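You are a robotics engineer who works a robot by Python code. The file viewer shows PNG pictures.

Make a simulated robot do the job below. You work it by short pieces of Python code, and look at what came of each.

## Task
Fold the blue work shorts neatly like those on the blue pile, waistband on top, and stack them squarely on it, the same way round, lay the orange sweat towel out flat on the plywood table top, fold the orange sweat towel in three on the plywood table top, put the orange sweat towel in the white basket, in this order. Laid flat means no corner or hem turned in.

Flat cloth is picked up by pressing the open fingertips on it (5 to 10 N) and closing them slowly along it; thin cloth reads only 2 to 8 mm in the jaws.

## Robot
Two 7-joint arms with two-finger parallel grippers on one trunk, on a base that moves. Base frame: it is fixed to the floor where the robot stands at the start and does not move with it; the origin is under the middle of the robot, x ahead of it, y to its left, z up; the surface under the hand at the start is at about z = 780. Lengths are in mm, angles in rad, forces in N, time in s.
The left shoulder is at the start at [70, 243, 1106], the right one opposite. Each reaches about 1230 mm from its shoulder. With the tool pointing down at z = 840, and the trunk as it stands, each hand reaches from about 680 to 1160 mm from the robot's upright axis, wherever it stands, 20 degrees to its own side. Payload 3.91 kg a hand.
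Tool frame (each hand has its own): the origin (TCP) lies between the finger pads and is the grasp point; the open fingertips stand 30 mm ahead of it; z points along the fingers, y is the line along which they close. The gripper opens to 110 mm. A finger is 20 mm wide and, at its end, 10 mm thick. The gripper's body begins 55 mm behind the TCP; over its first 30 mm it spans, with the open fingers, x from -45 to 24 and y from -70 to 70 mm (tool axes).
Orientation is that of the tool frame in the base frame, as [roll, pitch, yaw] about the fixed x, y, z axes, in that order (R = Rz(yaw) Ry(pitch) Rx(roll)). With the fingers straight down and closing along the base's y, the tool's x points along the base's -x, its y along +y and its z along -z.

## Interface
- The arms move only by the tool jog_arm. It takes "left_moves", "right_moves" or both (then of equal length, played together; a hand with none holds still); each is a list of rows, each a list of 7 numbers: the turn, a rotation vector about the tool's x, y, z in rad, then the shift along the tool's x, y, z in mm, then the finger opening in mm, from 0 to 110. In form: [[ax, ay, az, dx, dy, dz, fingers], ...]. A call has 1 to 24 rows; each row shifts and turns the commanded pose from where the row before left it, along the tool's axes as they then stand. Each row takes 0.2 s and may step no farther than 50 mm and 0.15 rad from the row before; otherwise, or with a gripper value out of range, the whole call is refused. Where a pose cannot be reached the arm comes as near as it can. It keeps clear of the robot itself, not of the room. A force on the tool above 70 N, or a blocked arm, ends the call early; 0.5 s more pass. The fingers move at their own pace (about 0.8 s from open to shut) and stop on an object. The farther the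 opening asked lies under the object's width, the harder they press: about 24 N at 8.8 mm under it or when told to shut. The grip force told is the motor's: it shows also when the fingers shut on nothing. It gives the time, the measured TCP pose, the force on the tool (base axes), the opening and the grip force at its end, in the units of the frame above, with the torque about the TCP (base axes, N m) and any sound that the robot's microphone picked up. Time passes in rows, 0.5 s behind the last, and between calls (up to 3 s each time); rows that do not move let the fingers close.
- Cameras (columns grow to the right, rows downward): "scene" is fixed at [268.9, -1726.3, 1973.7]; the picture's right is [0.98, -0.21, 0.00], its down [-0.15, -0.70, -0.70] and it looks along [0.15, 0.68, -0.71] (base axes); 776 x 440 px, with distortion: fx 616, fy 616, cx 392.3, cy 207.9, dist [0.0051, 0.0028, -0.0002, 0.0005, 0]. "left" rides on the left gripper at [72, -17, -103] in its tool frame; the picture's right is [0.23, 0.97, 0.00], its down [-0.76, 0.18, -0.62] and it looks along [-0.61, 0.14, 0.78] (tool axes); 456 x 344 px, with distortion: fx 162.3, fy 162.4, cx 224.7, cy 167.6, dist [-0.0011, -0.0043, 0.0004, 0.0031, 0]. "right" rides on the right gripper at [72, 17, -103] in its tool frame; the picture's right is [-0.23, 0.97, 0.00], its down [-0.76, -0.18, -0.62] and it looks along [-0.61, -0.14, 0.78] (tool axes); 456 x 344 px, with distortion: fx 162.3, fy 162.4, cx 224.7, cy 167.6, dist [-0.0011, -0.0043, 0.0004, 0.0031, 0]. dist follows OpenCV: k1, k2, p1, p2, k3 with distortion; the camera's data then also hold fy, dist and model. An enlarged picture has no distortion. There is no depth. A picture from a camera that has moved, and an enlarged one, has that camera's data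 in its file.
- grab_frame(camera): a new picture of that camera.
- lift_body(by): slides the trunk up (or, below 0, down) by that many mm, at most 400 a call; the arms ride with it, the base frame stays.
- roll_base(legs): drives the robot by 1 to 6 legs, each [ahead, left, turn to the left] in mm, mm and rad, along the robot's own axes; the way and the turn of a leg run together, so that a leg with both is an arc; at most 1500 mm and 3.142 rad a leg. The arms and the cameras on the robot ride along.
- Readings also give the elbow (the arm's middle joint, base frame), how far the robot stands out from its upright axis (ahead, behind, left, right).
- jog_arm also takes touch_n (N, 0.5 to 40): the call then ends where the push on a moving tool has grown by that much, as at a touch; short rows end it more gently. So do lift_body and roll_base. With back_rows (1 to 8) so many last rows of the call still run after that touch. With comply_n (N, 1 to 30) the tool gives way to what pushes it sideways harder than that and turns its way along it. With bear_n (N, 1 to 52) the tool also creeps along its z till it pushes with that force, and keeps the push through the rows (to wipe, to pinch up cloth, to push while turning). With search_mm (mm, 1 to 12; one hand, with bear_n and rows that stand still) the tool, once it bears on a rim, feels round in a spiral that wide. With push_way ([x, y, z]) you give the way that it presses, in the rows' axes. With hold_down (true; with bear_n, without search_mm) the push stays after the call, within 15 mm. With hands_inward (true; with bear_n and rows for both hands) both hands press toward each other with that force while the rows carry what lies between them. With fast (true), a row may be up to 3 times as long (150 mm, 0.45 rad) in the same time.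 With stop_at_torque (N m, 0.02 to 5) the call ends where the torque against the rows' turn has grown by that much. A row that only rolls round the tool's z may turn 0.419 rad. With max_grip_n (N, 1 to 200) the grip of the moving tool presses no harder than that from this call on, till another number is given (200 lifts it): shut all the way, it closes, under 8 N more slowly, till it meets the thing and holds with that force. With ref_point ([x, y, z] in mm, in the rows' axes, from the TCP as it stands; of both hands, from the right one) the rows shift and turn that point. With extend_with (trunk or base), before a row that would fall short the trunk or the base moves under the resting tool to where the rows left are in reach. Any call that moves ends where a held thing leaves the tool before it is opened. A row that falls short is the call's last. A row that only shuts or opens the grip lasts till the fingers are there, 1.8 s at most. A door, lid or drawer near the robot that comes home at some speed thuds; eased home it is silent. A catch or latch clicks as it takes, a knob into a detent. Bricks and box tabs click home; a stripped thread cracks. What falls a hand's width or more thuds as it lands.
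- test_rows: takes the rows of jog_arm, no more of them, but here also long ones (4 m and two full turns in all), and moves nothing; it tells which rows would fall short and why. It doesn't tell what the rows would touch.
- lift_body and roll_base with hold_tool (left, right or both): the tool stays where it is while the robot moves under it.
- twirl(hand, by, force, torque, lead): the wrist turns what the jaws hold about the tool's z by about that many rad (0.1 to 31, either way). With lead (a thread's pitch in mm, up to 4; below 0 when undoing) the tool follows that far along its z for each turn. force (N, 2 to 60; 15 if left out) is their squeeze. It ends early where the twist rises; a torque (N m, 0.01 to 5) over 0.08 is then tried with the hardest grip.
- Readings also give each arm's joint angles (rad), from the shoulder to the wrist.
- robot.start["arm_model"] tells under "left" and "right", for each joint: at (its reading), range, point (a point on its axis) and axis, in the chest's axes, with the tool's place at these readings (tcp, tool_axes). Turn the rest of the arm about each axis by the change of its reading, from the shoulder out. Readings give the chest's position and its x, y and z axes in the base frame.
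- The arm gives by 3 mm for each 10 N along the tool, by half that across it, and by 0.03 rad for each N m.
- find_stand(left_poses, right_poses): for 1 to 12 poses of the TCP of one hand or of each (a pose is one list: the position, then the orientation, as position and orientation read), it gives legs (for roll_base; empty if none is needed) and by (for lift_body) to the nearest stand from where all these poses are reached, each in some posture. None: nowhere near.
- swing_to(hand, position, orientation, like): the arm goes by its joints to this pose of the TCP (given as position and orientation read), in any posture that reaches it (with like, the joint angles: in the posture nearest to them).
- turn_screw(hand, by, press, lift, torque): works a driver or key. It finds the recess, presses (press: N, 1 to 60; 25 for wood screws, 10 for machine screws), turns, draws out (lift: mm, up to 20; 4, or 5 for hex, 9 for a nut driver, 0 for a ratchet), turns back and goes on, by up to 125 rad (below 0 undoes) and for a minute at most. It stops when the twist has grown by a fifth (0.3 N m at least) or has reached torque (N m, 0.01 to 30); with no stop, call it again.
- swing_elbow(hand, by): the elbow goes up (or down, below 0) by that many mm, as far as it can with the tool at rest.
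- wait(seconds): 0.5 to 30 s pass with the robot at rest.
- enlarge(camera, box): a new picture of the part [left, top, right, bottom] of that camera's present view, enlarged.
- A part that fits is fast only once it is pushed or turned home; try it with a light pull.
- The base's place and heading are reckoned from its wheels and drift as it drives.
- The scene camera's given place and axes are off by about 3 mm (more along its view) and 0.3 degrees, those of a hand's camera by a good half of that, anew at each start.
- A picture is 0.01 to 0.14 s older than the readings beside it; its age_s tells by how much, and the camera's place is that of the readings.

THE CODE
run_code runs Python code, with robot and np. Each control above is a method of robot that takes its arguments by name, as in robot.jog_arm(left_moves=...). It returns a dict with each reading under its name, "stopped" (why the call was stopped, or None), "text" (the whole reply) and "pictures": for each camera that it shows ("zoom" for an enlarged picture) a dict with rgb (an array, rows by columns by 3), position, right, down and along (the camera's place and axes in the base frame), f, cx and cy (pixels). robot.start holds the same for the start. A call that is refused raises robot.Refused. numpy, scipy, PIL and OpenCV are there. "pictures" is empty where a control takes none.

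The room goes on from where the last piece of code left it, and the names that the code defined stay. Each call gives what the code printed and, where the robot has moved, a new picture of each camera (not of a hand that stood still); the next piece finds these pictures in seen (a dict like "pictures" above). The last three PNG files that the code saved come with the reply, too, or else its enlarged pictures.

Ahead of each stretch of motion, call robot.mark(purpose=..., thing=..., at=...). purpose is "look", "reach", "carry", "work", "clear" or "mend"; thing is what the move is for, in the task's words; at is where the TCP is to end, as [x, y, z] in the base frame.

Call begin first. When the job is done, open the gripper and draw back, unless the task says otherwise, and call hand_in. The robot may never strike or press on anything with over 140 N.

Request:
begin()

```text
The code runs in /workdir/runs/start0.
clock: 0.0
left_position: [628.9, -126.6, 1050.6]
left_orientation: [3.14, 0.0, 3.142]
left_contact_force: [0.0, 0.0, 0.0]
left_wrist_torque: [0.0, 0.0, 0.0]
left_grip_width: 110.0
left_gripper_force: 0.2
left_joint angles: [1.672, 0.309, -1.41, 1.881, -1.426, 1.719, -1.552]
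left_elbow: [593.0, 372.0, 1165.0]
right_position: [549.6, -697.5, 1076.3]
right_orientation: [-3.142, -0.004, 3.14]
right_contact_force: [0.0, 0.0, 0.0]
right_wrist_torque: [0.0, 0.0, 0.0]
right_grip_width: 110.0
right_gripper_force: 0.1
right_joint angles: [0.365, 1.901, -0.302, 1.885, 1.883, -1.548, 0.204]
right_elbow: [44.0, -758.0, 1272.0]
trunk travel left (down, up): [-551.0, 389.0]
robot x, y, heading: [-0.2, 1.0, 0.004]
stands out: [700.0, 270.0, 440.0, 850.0]
chest position: [8.3, -5.2, 1105.2]
chest axes: [[1.0, 0.0, -0.0075], [0.0, 1.0, 0.0047], [0.0075, -0.0047, 1.0]]
at 0 s; pictures: scene, right, left
```

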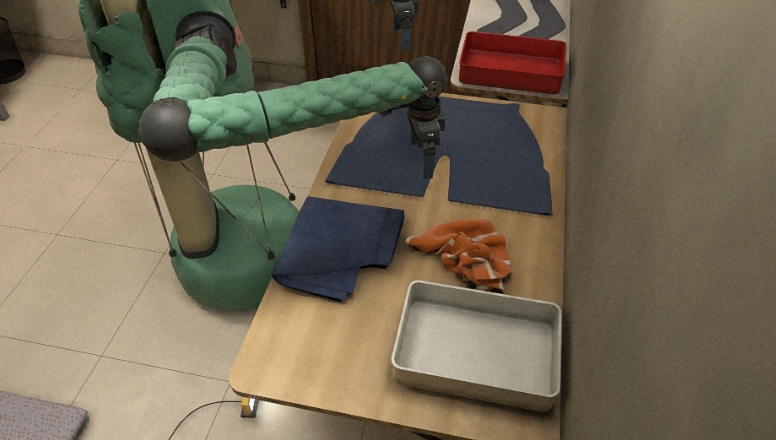

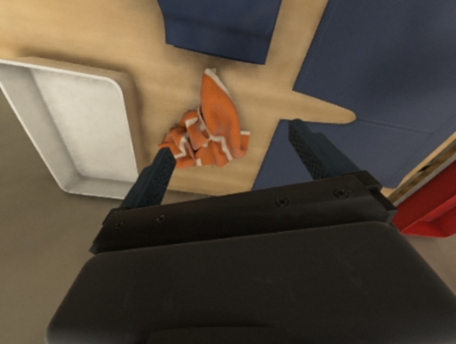

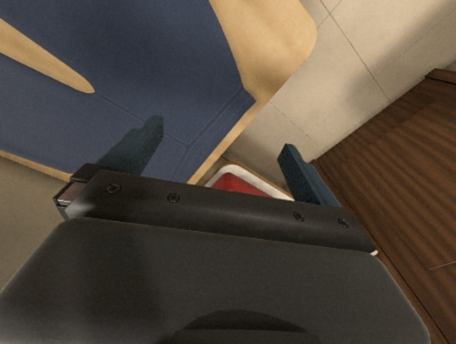

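```python
import numpy as np, cv2, json
from PIL import Image
print(robot.start.keys())
print({k:(v if k!='rgb' else v.shape) for k,v in robot.start['pictures']['scene'].items()})
print({k:(v if k!='rgb' else v.shape) for k,v in robot.start['pictures']['left'].items()})
print(robot.start['arm_model'])
z1=robot.enlarge(camera='scene',box=[260,180,430,310])
z2=robot.enlarge(camera='scene',box=[310,80,580,230])
z3=robot.enlarge(camera='scene',box=[390,200,540,310])
print({k:(v if k!='rgb' else v.shape) for k,v in z1['pictures']['zoom'].items()})
```

```text
dict_keys(['stopped', 'text', 'clock', 'left_position', 'left_orientation', 'left_contact_force', 'left_wrist_torque', 'left_grip_width', 'left_gripper_force', 'left_joint angles', 'left_elbow', 'right_position', 'right_orientation', 'right_contact_force', 'right_wrist_torque', 'right_grip_width', 'right_gripper_force', 'right_joint angles', 'right_elbow', 'trunk travel left (down, up)', 'robot x, y, heading', 'stands out', 'chest position', 'chest axes', 'pictures', 'arm_model'])
{'position': array([  268.9, -1726.3,  1973.7]), 'right': array([ 0.9778, -0.2096,  0.    ]), 'down': array([-0.1497, -0.6986, -0.6997]), 'along': array([ 0.1466,  0.6841, -0.7145]), 'f': 616.0, 'cx': 392.3, 'cy': 207.9, 'fy': 616.0, 'dist': array([ 0.0051,  0.0028, -0.0002,  0.0005,  0.    ]), 'model': 'radial', 'age_s': 0.123, 'rgb': (440, 776, 3)}
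{'position': array([ 555.7, -143.1, 1154.6]), 'right': array([-0.227 ,  0.9739,  0.0013]), 'down': array([0.7623, 0.1769, 0.6226]), 'along': array([ 0.6061,  0.1424, -0.7826]), 'f': 162.3, 'cx': 224.7, 'cy': 167.6, 'fy': 162.4, 'dist': array([-0.0011, -0.0043,  0.0004,  0.0031,  0.    ]), 'model': 'radial', 'age_s': 0.11, 'rgb': (344, 456, 3)}
{'left': {'at': [1.67237, 0.3091, -1.40953, 1.88077, -1.42524, 1.71967, -1.5516], 'range': [[-1.15192, 2.96706], [-0.40143, 2.56563], [-2.56563, 2.56563], [0.03491, 2.51327], [-2.86234, 2.86234], [-2.00713, 2.00713], [-3.00197, 3.00197]], 'point': [[61.7, 161.0, 0.5], [61.7, 247.7, 0.0], [215.4, 297.1, 16.6], [584.3, 377.6, 62.7], [617.5, 220.0, 93.4], [610.3, -115.2, 146.4], [611.1, -115.7, 91.5]], 'axis': [[0.0, -1.0, 0.0047], [-0.1088, 0.0047, 0.994], [-0.9469, -0.3047, -0.1023], [0.156, -0.1576, -0.9751], [0.0212, 0.9875, -0.1562], [0.9997, -0.0192, 0.0144], [-0.0142, 0.0082, 0.9999]], 'slides': [False, False, False, False, False, False, False], 'tcp': [613.0, -116.8, -43.5], 'tool_axes': [[-0.9999, -0.0001, -0.0142], [0.0001, 1.0, -0.0082], [0.0142, -0.0082, -0.9999]]}, 'right': {'at': [0.3646, 1.89997, -0.30124, 1.8853, 1.88269, -1.54828, 0.20438], 'range': [[-1.15192, 2.96706], [-0.40143, 2.56563], [-2.56563, 2.56563], [0.03491, 2.51327], [-2.86234, 2.86234], [-2.00713, 2.00713], [-3.00197, 3.00197]], 'point': [[61.7, -150.7, 1.9], [61.7, -237.3, 2.3], [42.6, -390.6, 51.9], [34.9, -751.9, 170.8], [198.6, -754.1, 180.5], [531.1, -685.7, 176.3], [531.7, -686.2, 121.3]], 'axis': [[0.0, -1.0, 0.0047], [-0.9316, -0.0017, -0.3636], [-0.1176, -0.9449, 0.3056], [-0.0522, 0.3132, 0.9483], [0.9794, 0.2015, -0.0126], [0.2016, -0.9794, 0.0109], [0.0119, -0.0087, -0.9999]], 'slides': [False, False, False, False, False, False, False], 'tcp':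 [533.4, -687.4, -13.7], 'tool_axes': [[-0.9999, 0.0012, -0.0119], [0.0013, 1.0, -0.0086], [0.0119, -0.0087, -0.9999]]}}
{'position': array([  268.9, -1726.3,  1973.7]), 'right': array([ 0.9778, -0.2096,  0.    ]), 'down': array([-0.1497, -0.6986, -0.6997]), 'along': array([ 0.1466,  0.6841, -0.7145]), 'f': 2096.3, 'cx': 548.9, 'cy': 95.0, 'age_s': 0.123, 'rgb': (443, 776, 3)}
at 0 s; pictures: 002_zoom.png, 003_zoom.png, 004_zoom.png
```

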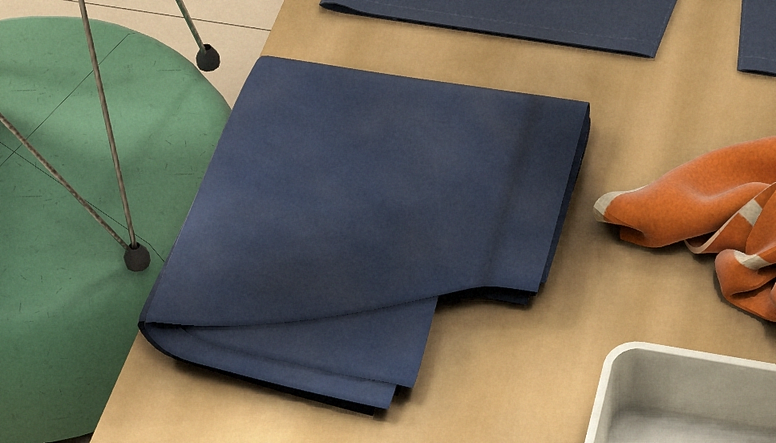

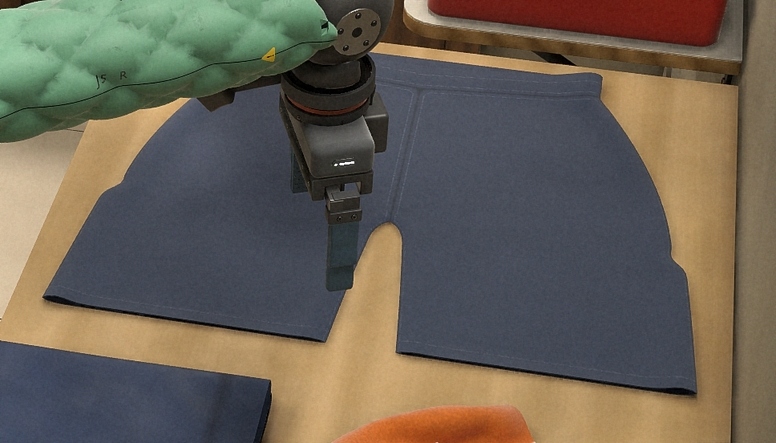

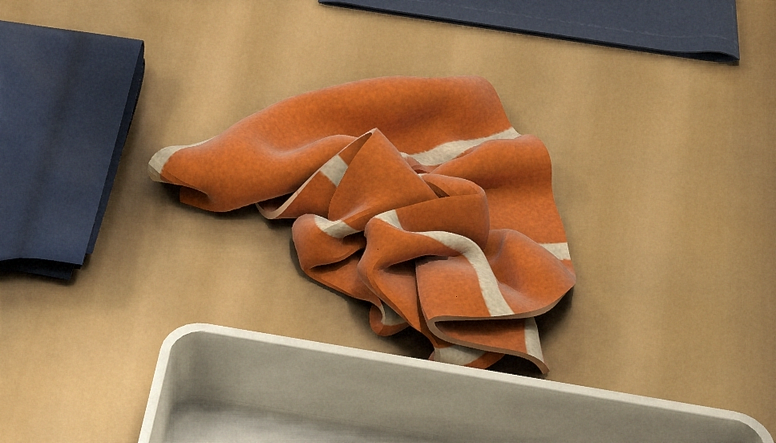

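```python
from scipy.spatial.transform import Rotation as Rot
def proj(p,P):
    P=np.asarray(P,float); d=P-p['position']
    x=d@p['right']; y=d@p['down']; z=d@p['along']
    x=x/z; y=y/z
    if 'dist' in p and p['dist'] is not None:
        k1,k2,p1,p2,k3=p['dist']; r2=x*x+y*y
        rad=1+k1*r2+k2*r2**2+k3*r2**3
        x,y=x*rad+2*p1*x*y+p2*(r2+2*x*x), y*rad+p1*(r2+2*y*y)+2*p2*x*y
    return np.stack([p['f']*x+p['cx'],p.get('fy',p['f'])*y+p['cy']],-1),z
def ray(p,uv):
    u,v=uv
    if 'dist' in p and p['dist'] is not None:
        K=np.array([[p['f'],0,p['cx']],[0,p.get('fy',p['f']),p['cy']],[0,0,1]])
        x,y=cv2.undistortPoints(np.array([[[u,v]]],float),K,np.array(p['dist'],float))[0,0]
    else:
        x=(u-p['cx'])/p['f']; y=(v-p['cy'])/p['f']
    d=p['right']*x+p['down']*y+p['along']
    return d/np.linalg.norm(d)
def bp(p,uv,z=780):
    d=ray(p,uv); t=(z-p['position'][2])/d[2]
    return p['position']+t*d
def tri(*obs):
    A=np.zeros((3,3));b=np.zeros(3)
    for p,uv in obs:
        d=ray(p,uv);M=np.eye(3)-np.outer(d,d);A+=M;b+=M@p['position']
    X=np.linalg.solve(A,b)
    return X,[np.linalg.norm(np.cross(X-p['position'],ray(p,uv))) for p,uv in obs]
def ortho(p,xr,yr,z=780,s=1.0,grid=50,name=None,gain=1.0,pts=None):
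    # view from above: picture right = +x, up = +y
    xs=np.arange(xr[0],xr[1],1/s); ys=np.arange(yr[1],yr[0],-1/s)
    X,Y=np.meshgrid(xs,ys); P=np.stack([X,Y,np.full_like(X,z)],-1)
    uv,dz=proj(p,P)
    uv[dz<=0]=-10
    im=cv2.remap(p['rgb'],uv[...,0].astype(np.float32),uv[...,1].astype(np.float32),cv2.INTER_CUBIC)
    im=np.clip(255*((im/255.)**(1/gain)),0,255).astype(np.uint8).copy()
    if grid:
        ov=im.copy()
        for gx in range(int(np.ceil(xr[0]/grid))*grid,int(xr[1]),grid):
            c=int(round((gx-xr[0])*s)); cv2.line(ov,(c,0),(c,im.shape[0]),(0,255,255),1)
        for gy in range(int(np.ceil(yr[0]/grid))*grid,int(yr[1]),grid):
            r=int(round((yr[1]-gy)*s)); cv2.line(ov,(0,r),(im.shape[1],r),(0,255,255),1)
        im=cv2.addWeighted(ov,0.25,im,0.75,0)
        for gx in range(int(np.ceil(xr[0]/grid))*grid,int(xr[1]),grid):
            c=int(round((gx-xr[0])*s)); cv2.putText(im,str(gx),(c-12,12),0,0.38,(255,255,0),1)
        for gy in range(int(np.ceil(yr[0]/grid))*grid,int(yr[1]),grid):
            r=int(round((yr[1]-gy)*s)); cv2.putText(im,str(gy),(2,r+4),0,0.38,(255,255,0),1)
    if pts is not None:
        for q in pts:
            cv2.circle(im,(int(round((q[0]-xr[0])*s)),int(round((yr[1]-q[1])*s))),3,(255,0,0),-1)
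    if name: Image.fromarray(im).save(name)
    return im
S0=robot.start['pictures']['scene']
ortho(S0,(200,1150),(-1250,300),s=0.75,grid=100,name='o.png');
Z=robot.enlarge(camera='scene',box=[300,70,590,235])['pictures']['zoom']
ortho(Z,(250,1100),(-450,250),s=1.2,name='o2.png',gain=1.4);
ortho(z1['pictures']['zoom'],(250,700),(-850,-380),s=2,name='o3.png',gain=1.5,z=795);
```

```text
at 0 s; pictures: o.png, o2.png, o3.png
```

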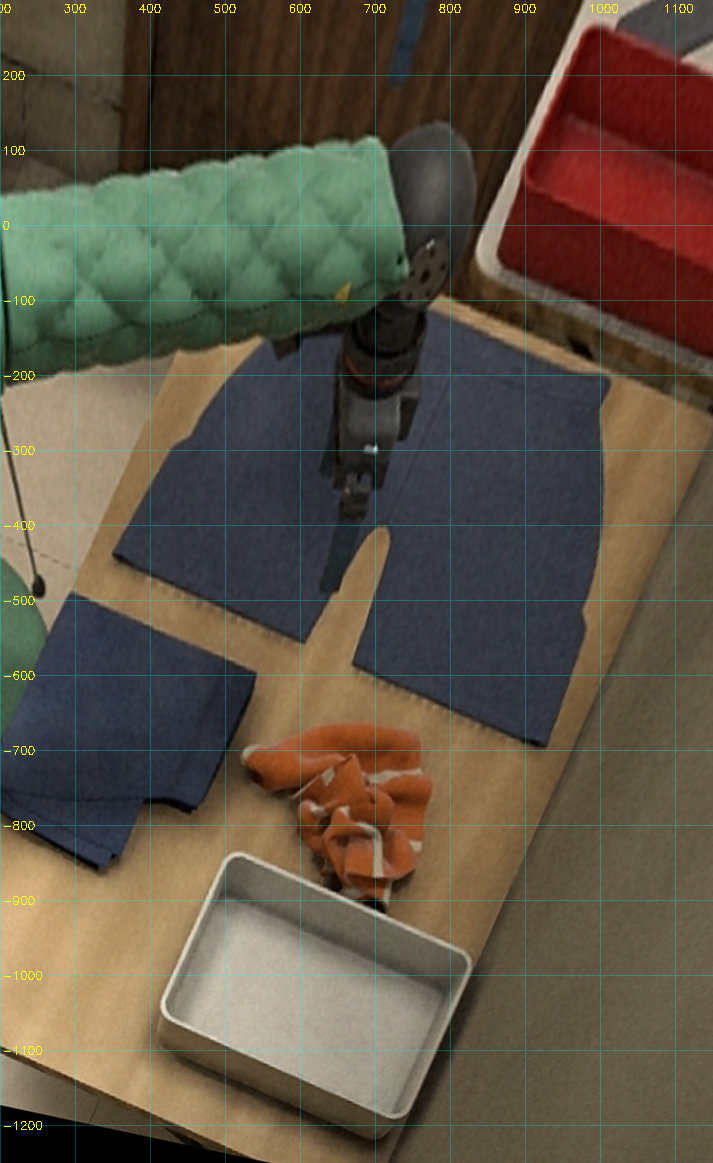

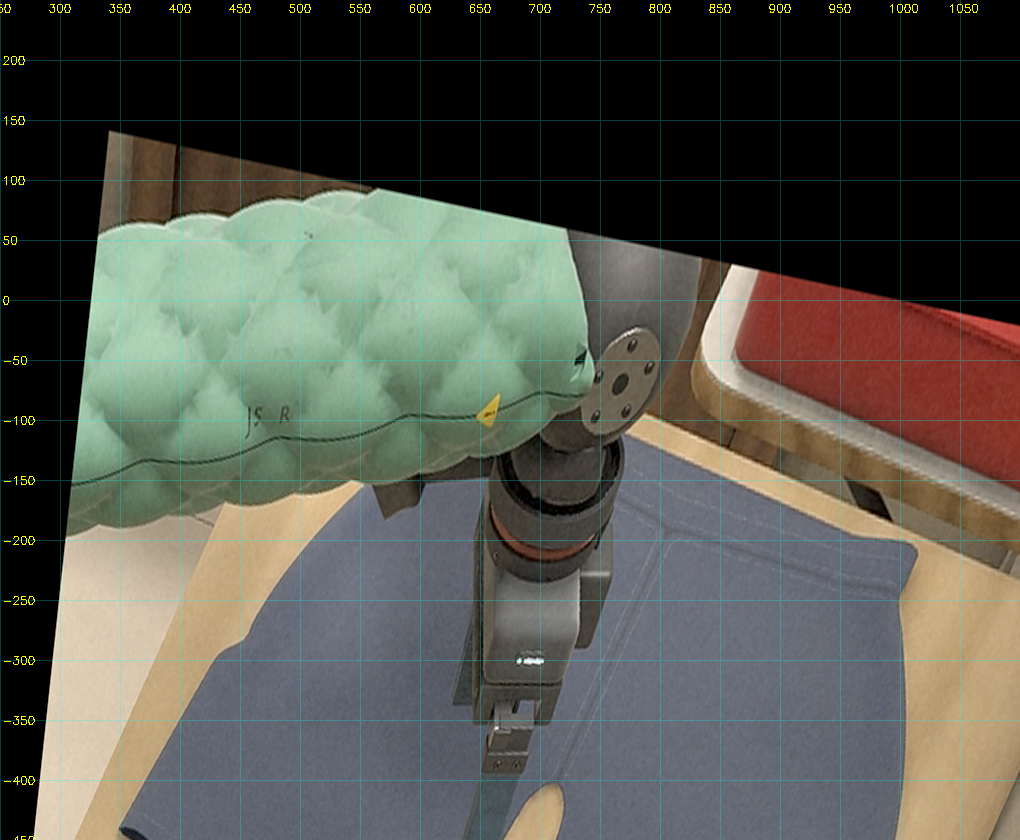

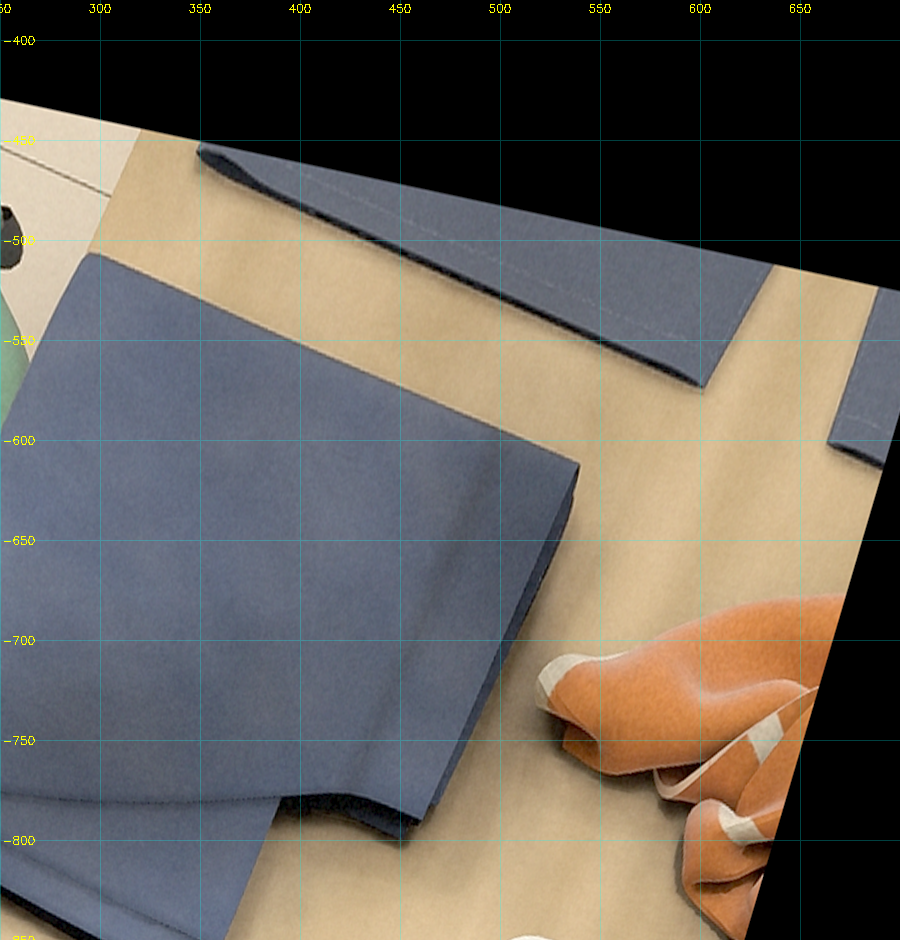

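```python
# table edges from scene picture
a=bp(S0,(340,122));b=bp(S0,(232,375)); print(a,b,np.degrees(np.arctan2(*(a-b)[[0,1]])))
a2=bp(S0,(567,106));b2=bp(S0,(560,430)); print(a2,b2,np.degrees(np.arctan2(*(a2-b2)[[0,1]])))
TH=np.radians(-23.8)
def setT(th):
    global TH,U,V,RT
    TH=th;U=np.array([np.cos(th),np.sin(th),0]);V=np.array([-np.sin(th),np.cos(th),0]);RT=np.stack([U,V,[0,0,1]],1)
setT(TH)
def T2B(p): return np.asarray(p,float)@RT.T
def B2T(p): return np.asarray(p,float)@RT
def camT(p):
    q=dict(p)
    for k in('position','right','down','along'): q[k]=B2T(p[k])
    return q
def orthoT(p,ur,vr,**k): return ortho(camT(p),ur,vr,**k)
def bpT(p,uv,z=780): return B2T(bp(p,uv,z))
orthoT(S0,(350,1250),(-1050,400),s=0.75,grid=100,name='o.png',gain=1.3);
L0=robot.start['pictures']['left'];R0=robot.start['pictures']['right']
ZL=robot.enlarge(camera='left',box=[0,0,340,230])['pictures']['zoom']
ZR=robot.enlarge(camera='right',box=[100,0,400,200])['pictures']['zoom']
orthoT(ZL,(400,1250),(-400,400),s=1,grid=50,name='o2.png',gain=1.3);
orthoT(ZR,(400,1250),(-700,100),s=1,grid=50,name='o3.png',gain=1.3);
```

```text
[ 432.30033509 -179.76205241  780.        ] [   72.98104019 -1001.31631114   780.        ] 23.622897815508203
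[1162.53549861 -250.98076129  780.        ] [  711.61359048 -1262.46555067   780.        ] 24.027406783324558
at 0 s; pictures: o.png, o2.png, o3.png
```

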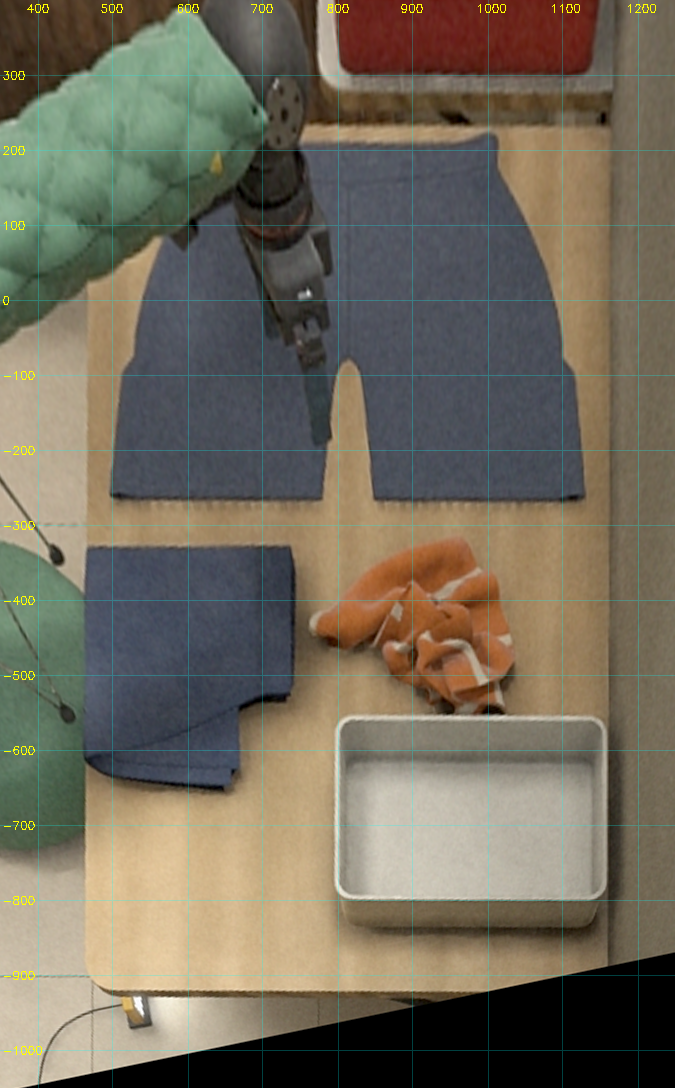

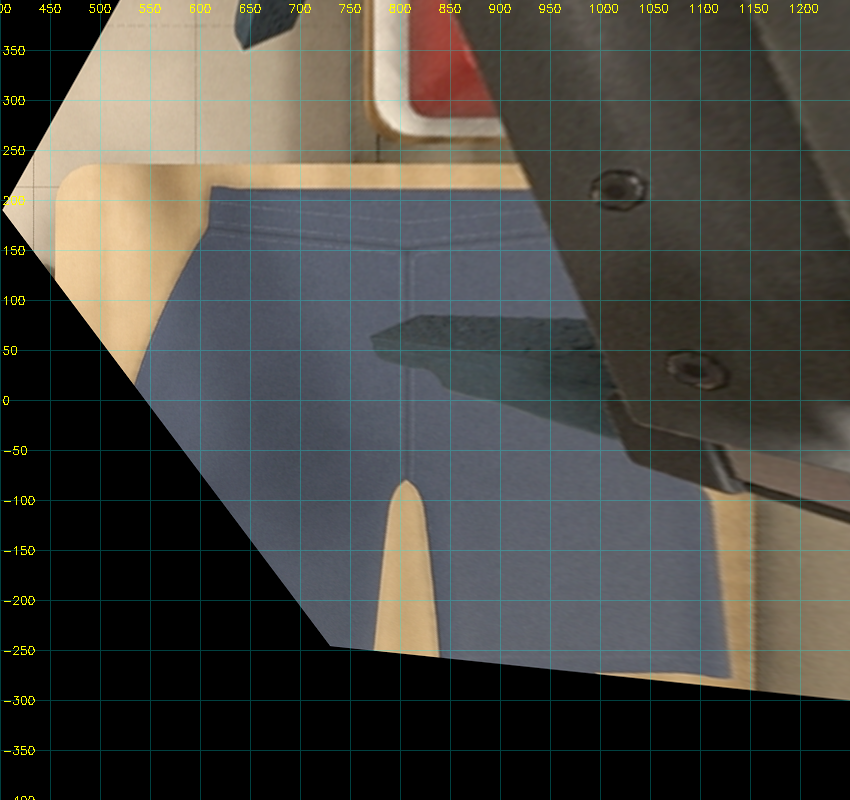

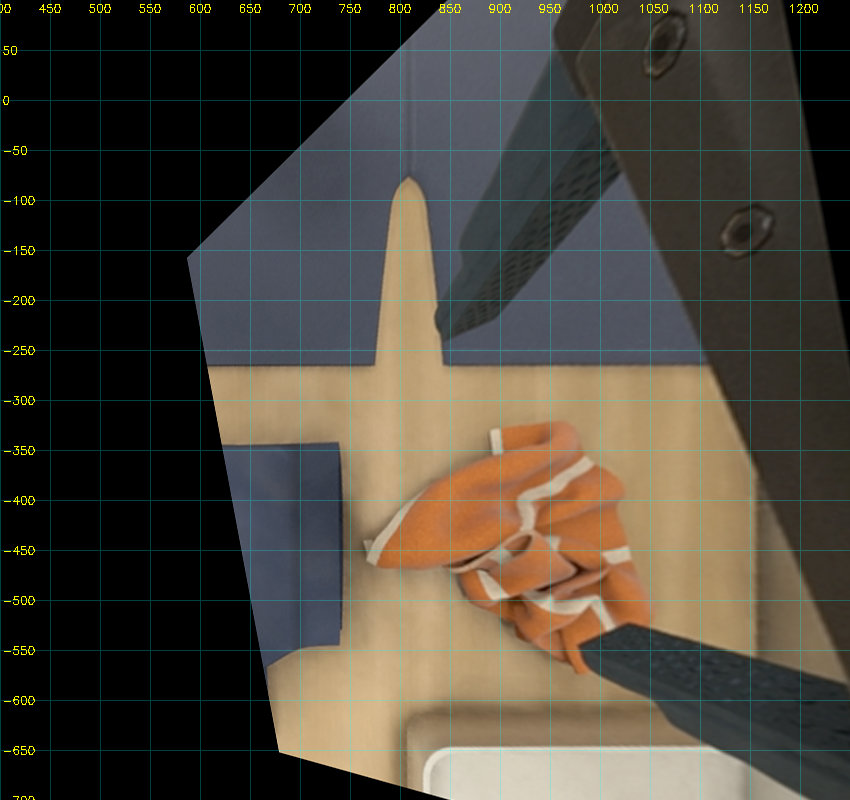

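```python
def show(p,name,gain=1.6,sc=1.0):
    im=np.clip(255*((p['rgb']/255.)**(1/gain)),0,255).astype(np.uint8)
    if sc!=1: im=cv2.resize(im,None,fx=sc,fy=sc,interpolation=cv2.INTER_CUBIC)
    Image.fromarray(im).save(name)
def zoom(cam,box): return robot.enlarge(camera=cam,box=list(box))['pictures']['zoom']
za=zoom('scene',[265,250,375,310]);show(za,'a.png',2.0,1.4)
zb=zoom('scene',[320,200,420,280]);show(zb,'b.png',2.0,1.4)
zc=zoom('right',[140,0,300,80]);show(zc,'c.png',1.8,1.3)
```

```text
at 0 s; pictures: a.png, b.png, c.png
```

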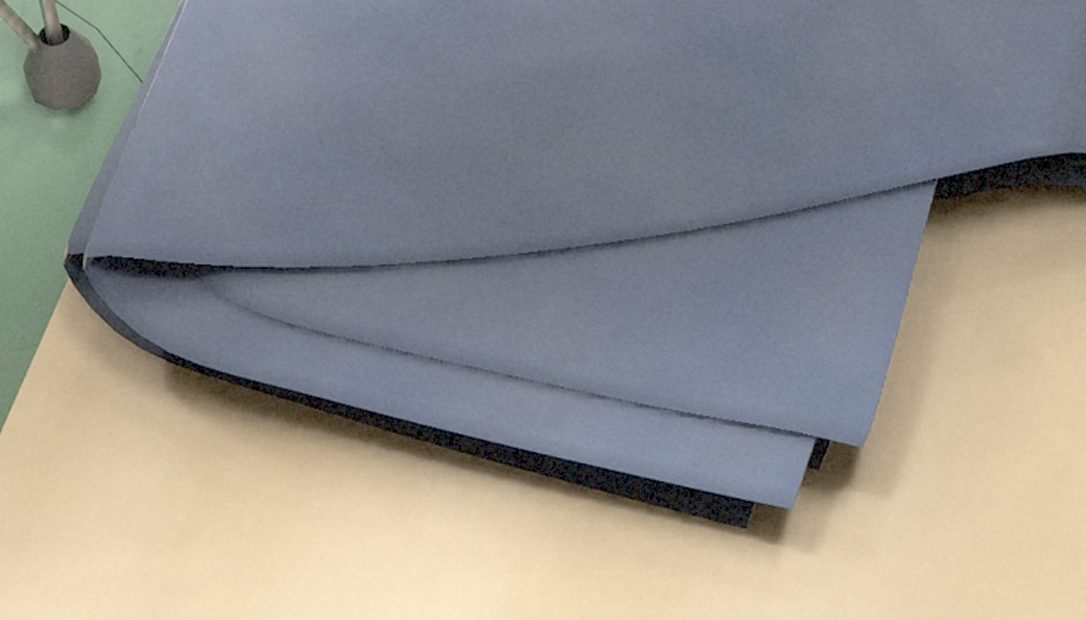

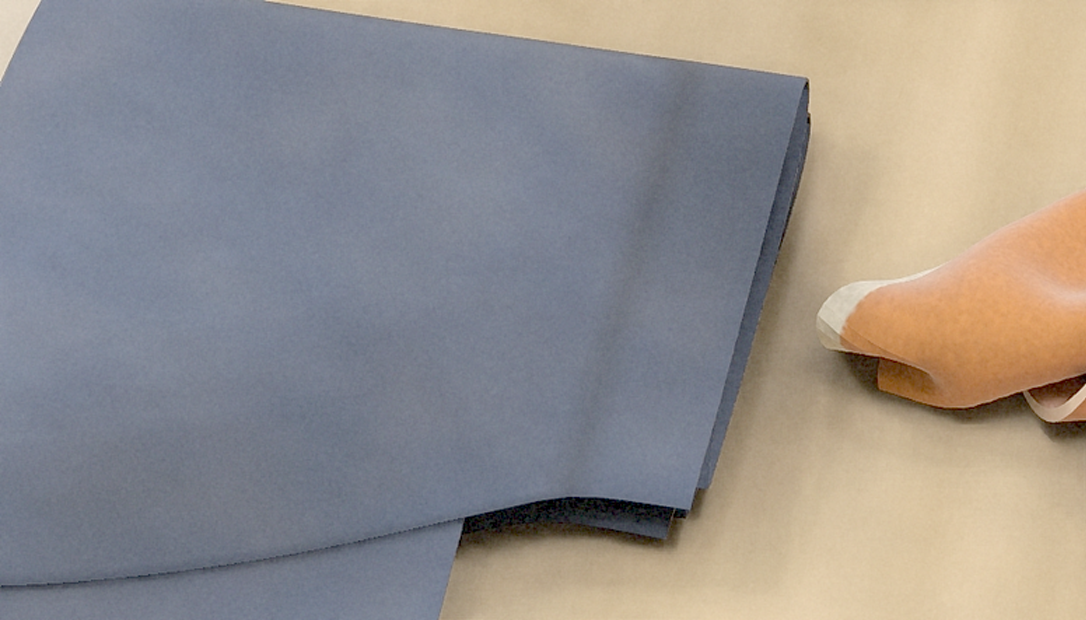

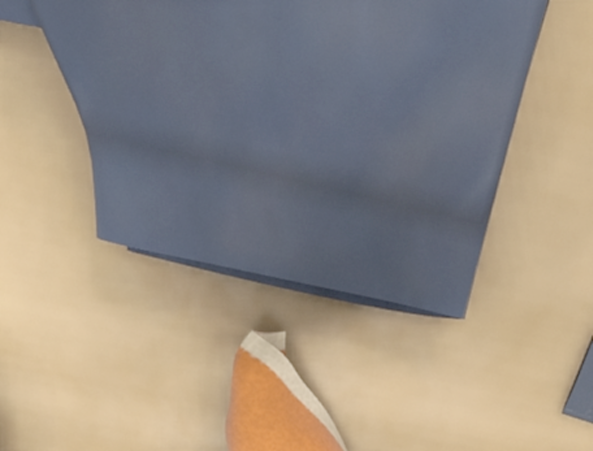

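```python
def T(*obs):
    X,e=tri(*obs); return np.round(B2T(X),1),np.round(e,1)
print('pile waist centre',T((zb,(807/1.4,78/1.4)),(zc,(465/1.3,318/1.3))))
print('pile waist side',T((zb,(688/1.4,510/1.4)),(zc,(97/1.3,237/1.3))))
print('pile waist side 2nd',T((zb,(708/1.4,490/1.4)),(zc,(128/1.3,250/1.3))))
print('hem cross',T((zb,(465/1.4,520/1.4)),(zc,(42/1.3,28/1.3))))
zs=zoom('scene',[310,130,460,215]); show(zs,'a.png',1.6,1.3)
zr=zoom('right',[270,30,380,150]); show(zr,'b.png',1.6,1.5)
zl=zoom('left',[0,0,290,200]); show(zl,'c.png',1.6,1.5)
```

```text
pile waist centre (array([ 739. , -342.7,  794.5]), array([2., 2.]))
pile waist side (array([ 739.2, -539.3,  797.1]), array([1.4, 1.4]))
pile waist side 2nd (array([ 742.5, -525.3,  791. ]), array([1.7, 1.7]))
hem cross (array([ 671. , -558.9,  799.4]), array([2., 2.]))
at 0 s; pictures: a.png, b.png, c.png
```

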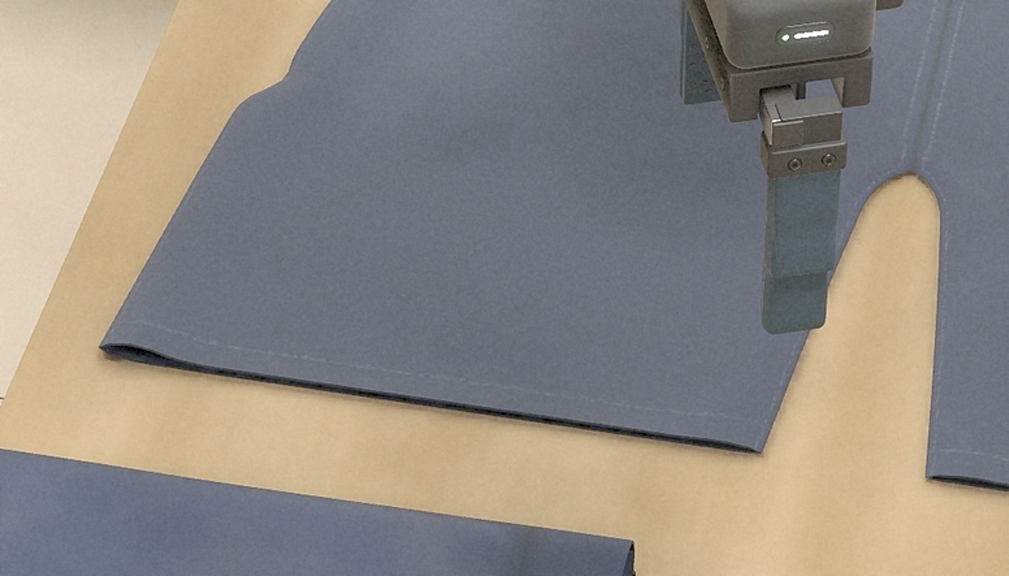

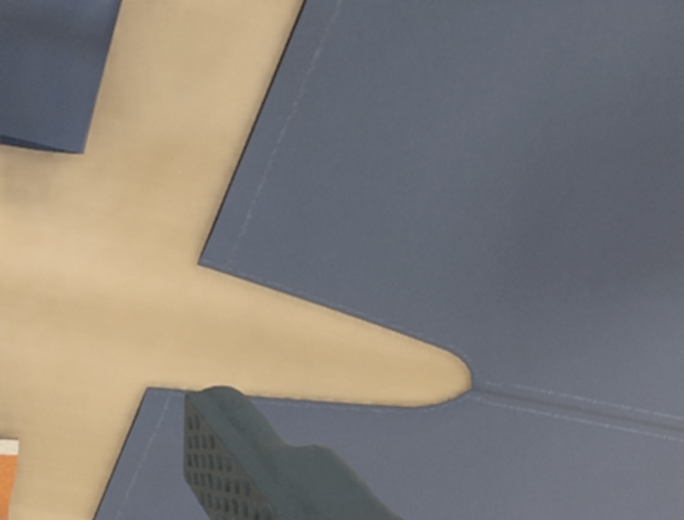

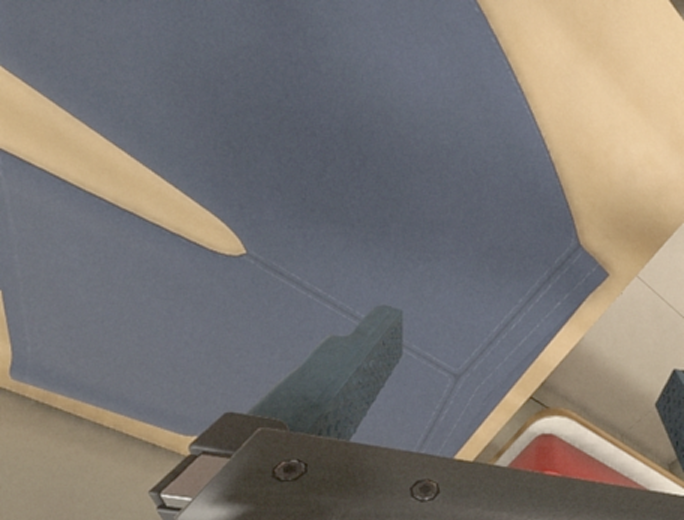

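```python
print('crotch s+r',T((zs,(911/1.3,173/1.3)),(zr,(472/1.5,385/1.5))))
print('crotch s+l',T((zs,(911/1.3,173/1.3)),(zl,(246/1.5,253/1.5))))
print('crotch r+l',T((zr,(472/1.5,385/1.5)),(zl,(246/1.5,253/1.5))))
print('inner hem near',T((zs,(762/1.3,452/1.3)),(zr,(199/1.5,263/1.5))))
print('inner hem far',T((zs,(927/1.3,477/1.3)),(zr,(147/1.5,388/1.5))))
for z in (780,785):
  print(z)
  print('near hem corner',bpT(zs,(100/1.3,347/1.3),z))
  print('near waist corner',bpT(zl,(608/1.5,274/1.5),z))
  print('waist centre',bpT(zl,(457/1.5,376/1.5),z))
  Z2=z2['pictures']['zoom']
  print('far hem corner',bpT(Z2,(696,392),z)); print('far waist corner',bpT(Z2,(602,75),z))
Z1=z1['pictures']['zoom']
orthoT(Z1,(420,800),(-700,-300),s=2.5,z=797,name='a.png',gain=1.7,grid=20);
print('pile fold corner side',[bpT(za,(68/1.4,255/1.4),z) for z in (790,800,810)])
print('pile fold corner centre',[bpT(Z1,(261,57),z) for z in (790,800,810)])
print('hem corners',bpT(za,(864/1.4,445/1.4),792),bpT(za,(793/1.4,507/1.4),786),bpT(za,(750/1.4,527/1.4),781))
```

```text
crotch s+r (array([812.8, -54.9, 756.2]), array([0.5, 0.5]))
crotch s+l (array([812.6, -79.8, 775.9]), array([3.1, 3.1]))
crotch r+l (array([806.2, -78. , 781.3]), array([0.4, 0.4]))
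inner hem near (array([ 777.6, -257.8,  768.8]), array([2., 2.]))
inner hem far (array([ 847.7, -259.3,  770.2]), array([0.9, 0.9]))
780
near hem corner [ 497.33384167 -262.11453982  780.        ]
near waist corner [611.19924904 214.03602944 780.        ]
waist centre [806.0602043  151.03607025 780.        ]
far hem corner [1130.39691635 -263.50950675  780.        ]
far waist corner [1013.99572096  218.59427462  780.        ]
785
near hem corner [ 499.19921429 -267.1780692   785.        ]
near waist corner [610.5984905 212.4247556 785.       ]
waist centre [802.85852538 150.26569281 785.        ]
far hem corner [1129.61060481 -268.56719309  785.        ]
far waist corner [1013.69697412  211.51722084  785.        ]
pile fold corner side [array([ 466.69209915, -617.28528567,  790.        ]), array([ 470.71322613, -624.49738552,  800.        ]), array([ 474.73435311, -631.70948536,  810.        ])]
pile fold corner centre [array([ 472.02983651, -341.09236766,  790.        ]), array([ 476.00586982, -350.63776917,  800.        ]), array([ 479.98190314, -360.18317068,  810.        ])]
hem corners [ 673.39532453 -634.84769793  792.        ] [ 659.95193209 -651.6943374   786.        ] [ 650.19643763 -655.97242276  781.        ]
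at 0 s; pictures: a.png
```

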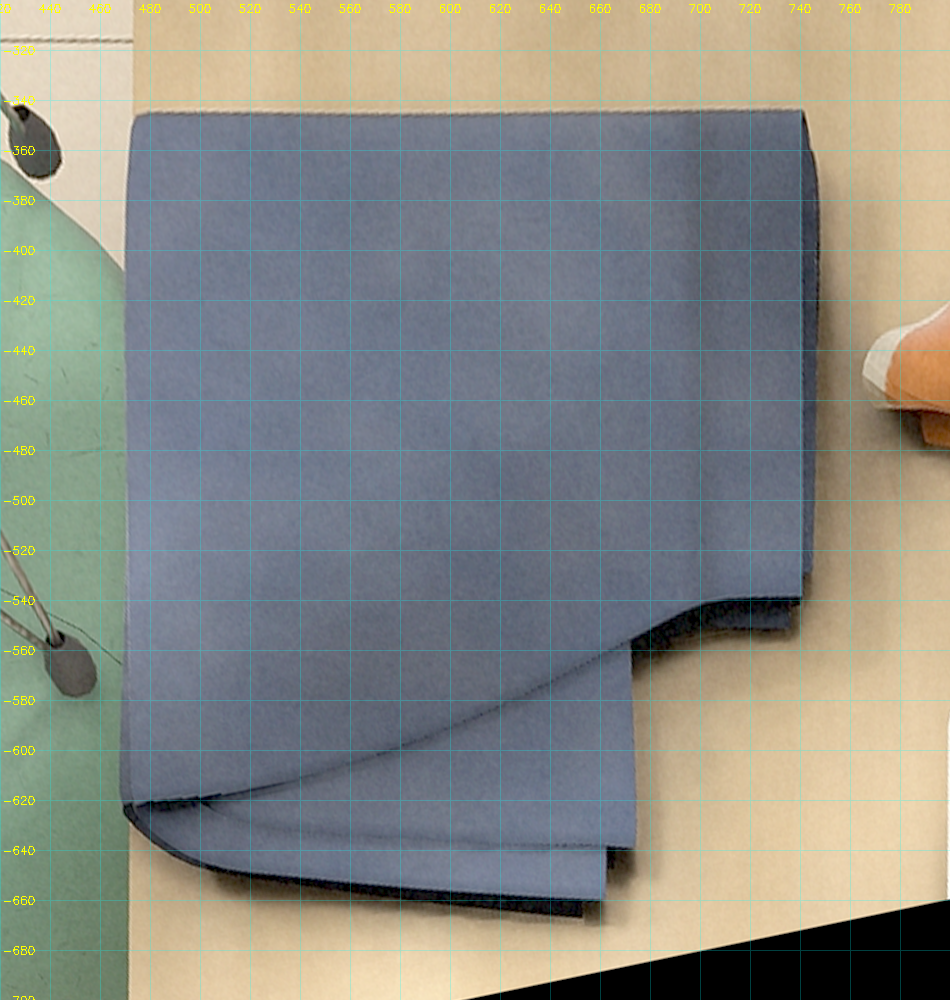

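```python
ST={'r':robot.start}
def upd(r):
    s=dict(ST['r']); s.update({k:v for k,v in r.items() if k!='pictures'}); ST['r']=s; return r
def pose(h,r=None):
    r=r or ST['r']
    return B2T(r[h+'_position']), RT.T@Rot.from_euler('xyz',r[h+'_orientation']).as_matrix()
def ori(xang,lean=0,leandir=0):
    # tool down, tool x (camera side) at angle xang (deg, table frame); then tip swung by lean deg toward direction leandir
    a=np.radians(xang); x=np.array([np.cos(a),np.sin(a),0]); z=np.array([0,0,-1.]); y=np.cross(z,x)
    R=np.stack([x,y,z],1)
    d=np.array([np.cos(np.radians(leandir)),np.sin(np.radians(leandir)),0])
    return Rot.from_rotvec(np.cross(z,d)*np.radians(lean)).as_matrix()@R
def rows_from(p,R,seq):
    out=[]
    for q,Q,g in seq:
        q=np.asarray(q,float)
        out.append([*Rot.from_matrix(R.T@Q).as_rotvec(),*(R.T@(q-p)),float(g)]); p,R=q,Q
    return [[float(x) for x in r] for r in out]
def poseB(p,R): return [*map(float,T2B(p)),*map(float,Rot.from_matrix(RT@R).as_euler('xyz'))]
def virt(stand,p,R):
    # pose as it would be relative to the robot if the robot stood at stand=(u,v,heading deg in table frame, lift)
    x,y,hd=ST['r']['robot x, y, heading']; c=B2T([x,y,0]); h0=hd-TH
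    D=Rot.from_euler('z',h0-np.radians(stand[2])).as_matrix()
    return D@(np.asarray(p,float)-[stand[0],stand[1],stand[3]])+c, D@R
def test(h,seq,stand=None):
    if stand is not None: seq=[(*virt(stand,q,Q),g) for q,Q,g in seq]
    p,R=pose(h)
    return robot.test_rows(**{h+'_moves':rows_from(p,R,seq)})
Lseq=[((635,195,900),ori(90),50),((635,195,812),ori(90),50),((808,195,970),ori(90),0),((960,195,825),ori(90),0),((845,-60,900),ori(180),0),((845,-60,815),ori(180),0),((845,-60,1130),ori(180),0),((760,-375,1110),ori(90),0),((490,-375,830),ori(90,50,0),0)]
Rseq=[((522,-245,900),ori(270),50),((522,-245,812),ori(270),50),((808,-245,1080),ori(270),0),((1075,-245,825),ori(270,12,0),0),((1065,-60,900),ori(180),0),((1065,-60,815),ori(180),0),((1065,-60,1130),ori(180),0),((760,-600,1110),ori(90),0),((490,-600,830),ori(90,50,0),0)]
r=test('left',Lseq); print(r['text']); print([k for k in r])
print(test('right',Rseq)['text'])
for st in [(0,-100,0,0),(0,-100,0,150)]:
    print(st); print(test('left',Lseq,st)['text']); print(test('right',Rseq,st)['text'])
for uv in [(305,82),(440,90),(240,75),(100,55)]: print(bpT(S0,uv,0))
```

```text
left hand would fall short: row 1, 2, 3, 4, 5, 8, 9 (row 1: joint 7 at its end (1 is at the shoulder); short by 48.0 mm and 0.593 rad; no clear posture reaches the last pose from here; it does with the base -141.0 mm ahead and -141.0 to the left; with extend_with the robot looks for a place from which the rows are in reach)
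['stopped', 'text', 'left hand would fall short', 'pictures']
right hand would fall short: row 1, 2 (row 1: joint 4 at its end (1 is at the shoulder); short by 42.0 mm and 0.14 rad; another posture of the arm reaches the last pose; with extend_with the robot looks for a place from which the rows are in reach)
(0, -100, 0, 0)
left hand would fall short: row 1, 2, 3, 4, 5, 8, 9 (row 1: joint 7 at its end (1 is at the shoulder); short by 128.0 mm and 0.436 rad; another posture of the arm reaches the last pose; with extend_with the robot looks for a place from which the rows are in reach)
right hand would fall short: row 3, 4, 5, 6, 7, 8, 9 (row 3: the arm would meet the other arm; short by 326.0 mm and 0.0 rad; another posture of the arm reaches the last pose; with extend_with the robot looks for a place from which the rows are in reach)
(0, -100, 0, 150)
left hand would fall short: row 1, 2, 3, 4, 5, 8, 9 (row 1: joint 7 at its end (1 is at the shoulder); short by 148.0 mm and 0.436 rad; another posture of the arm reaches the last pose; with extend_with the robot looks for a place from which the rows are in reach)
right hand would fall short: row 3, 4, 5, 6, 7, 8, 9 (row 3: the arm would meet the other arm; short by 194.0 mm and 0.0 rad; another posture of the arm reaches the last pose; with extend_with the robot looks for a place from which the rows are in reach)
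[-128.94923139 1289.18306122    0.        ]
[ 623.53722777 1366.06907799    0.        ]
[-511.43911545 1280.7839617     0.        ]
[-1.39925622e+03  1.30970175e+03  2.27373675e-13]
at 0 s; pictures: scene
```

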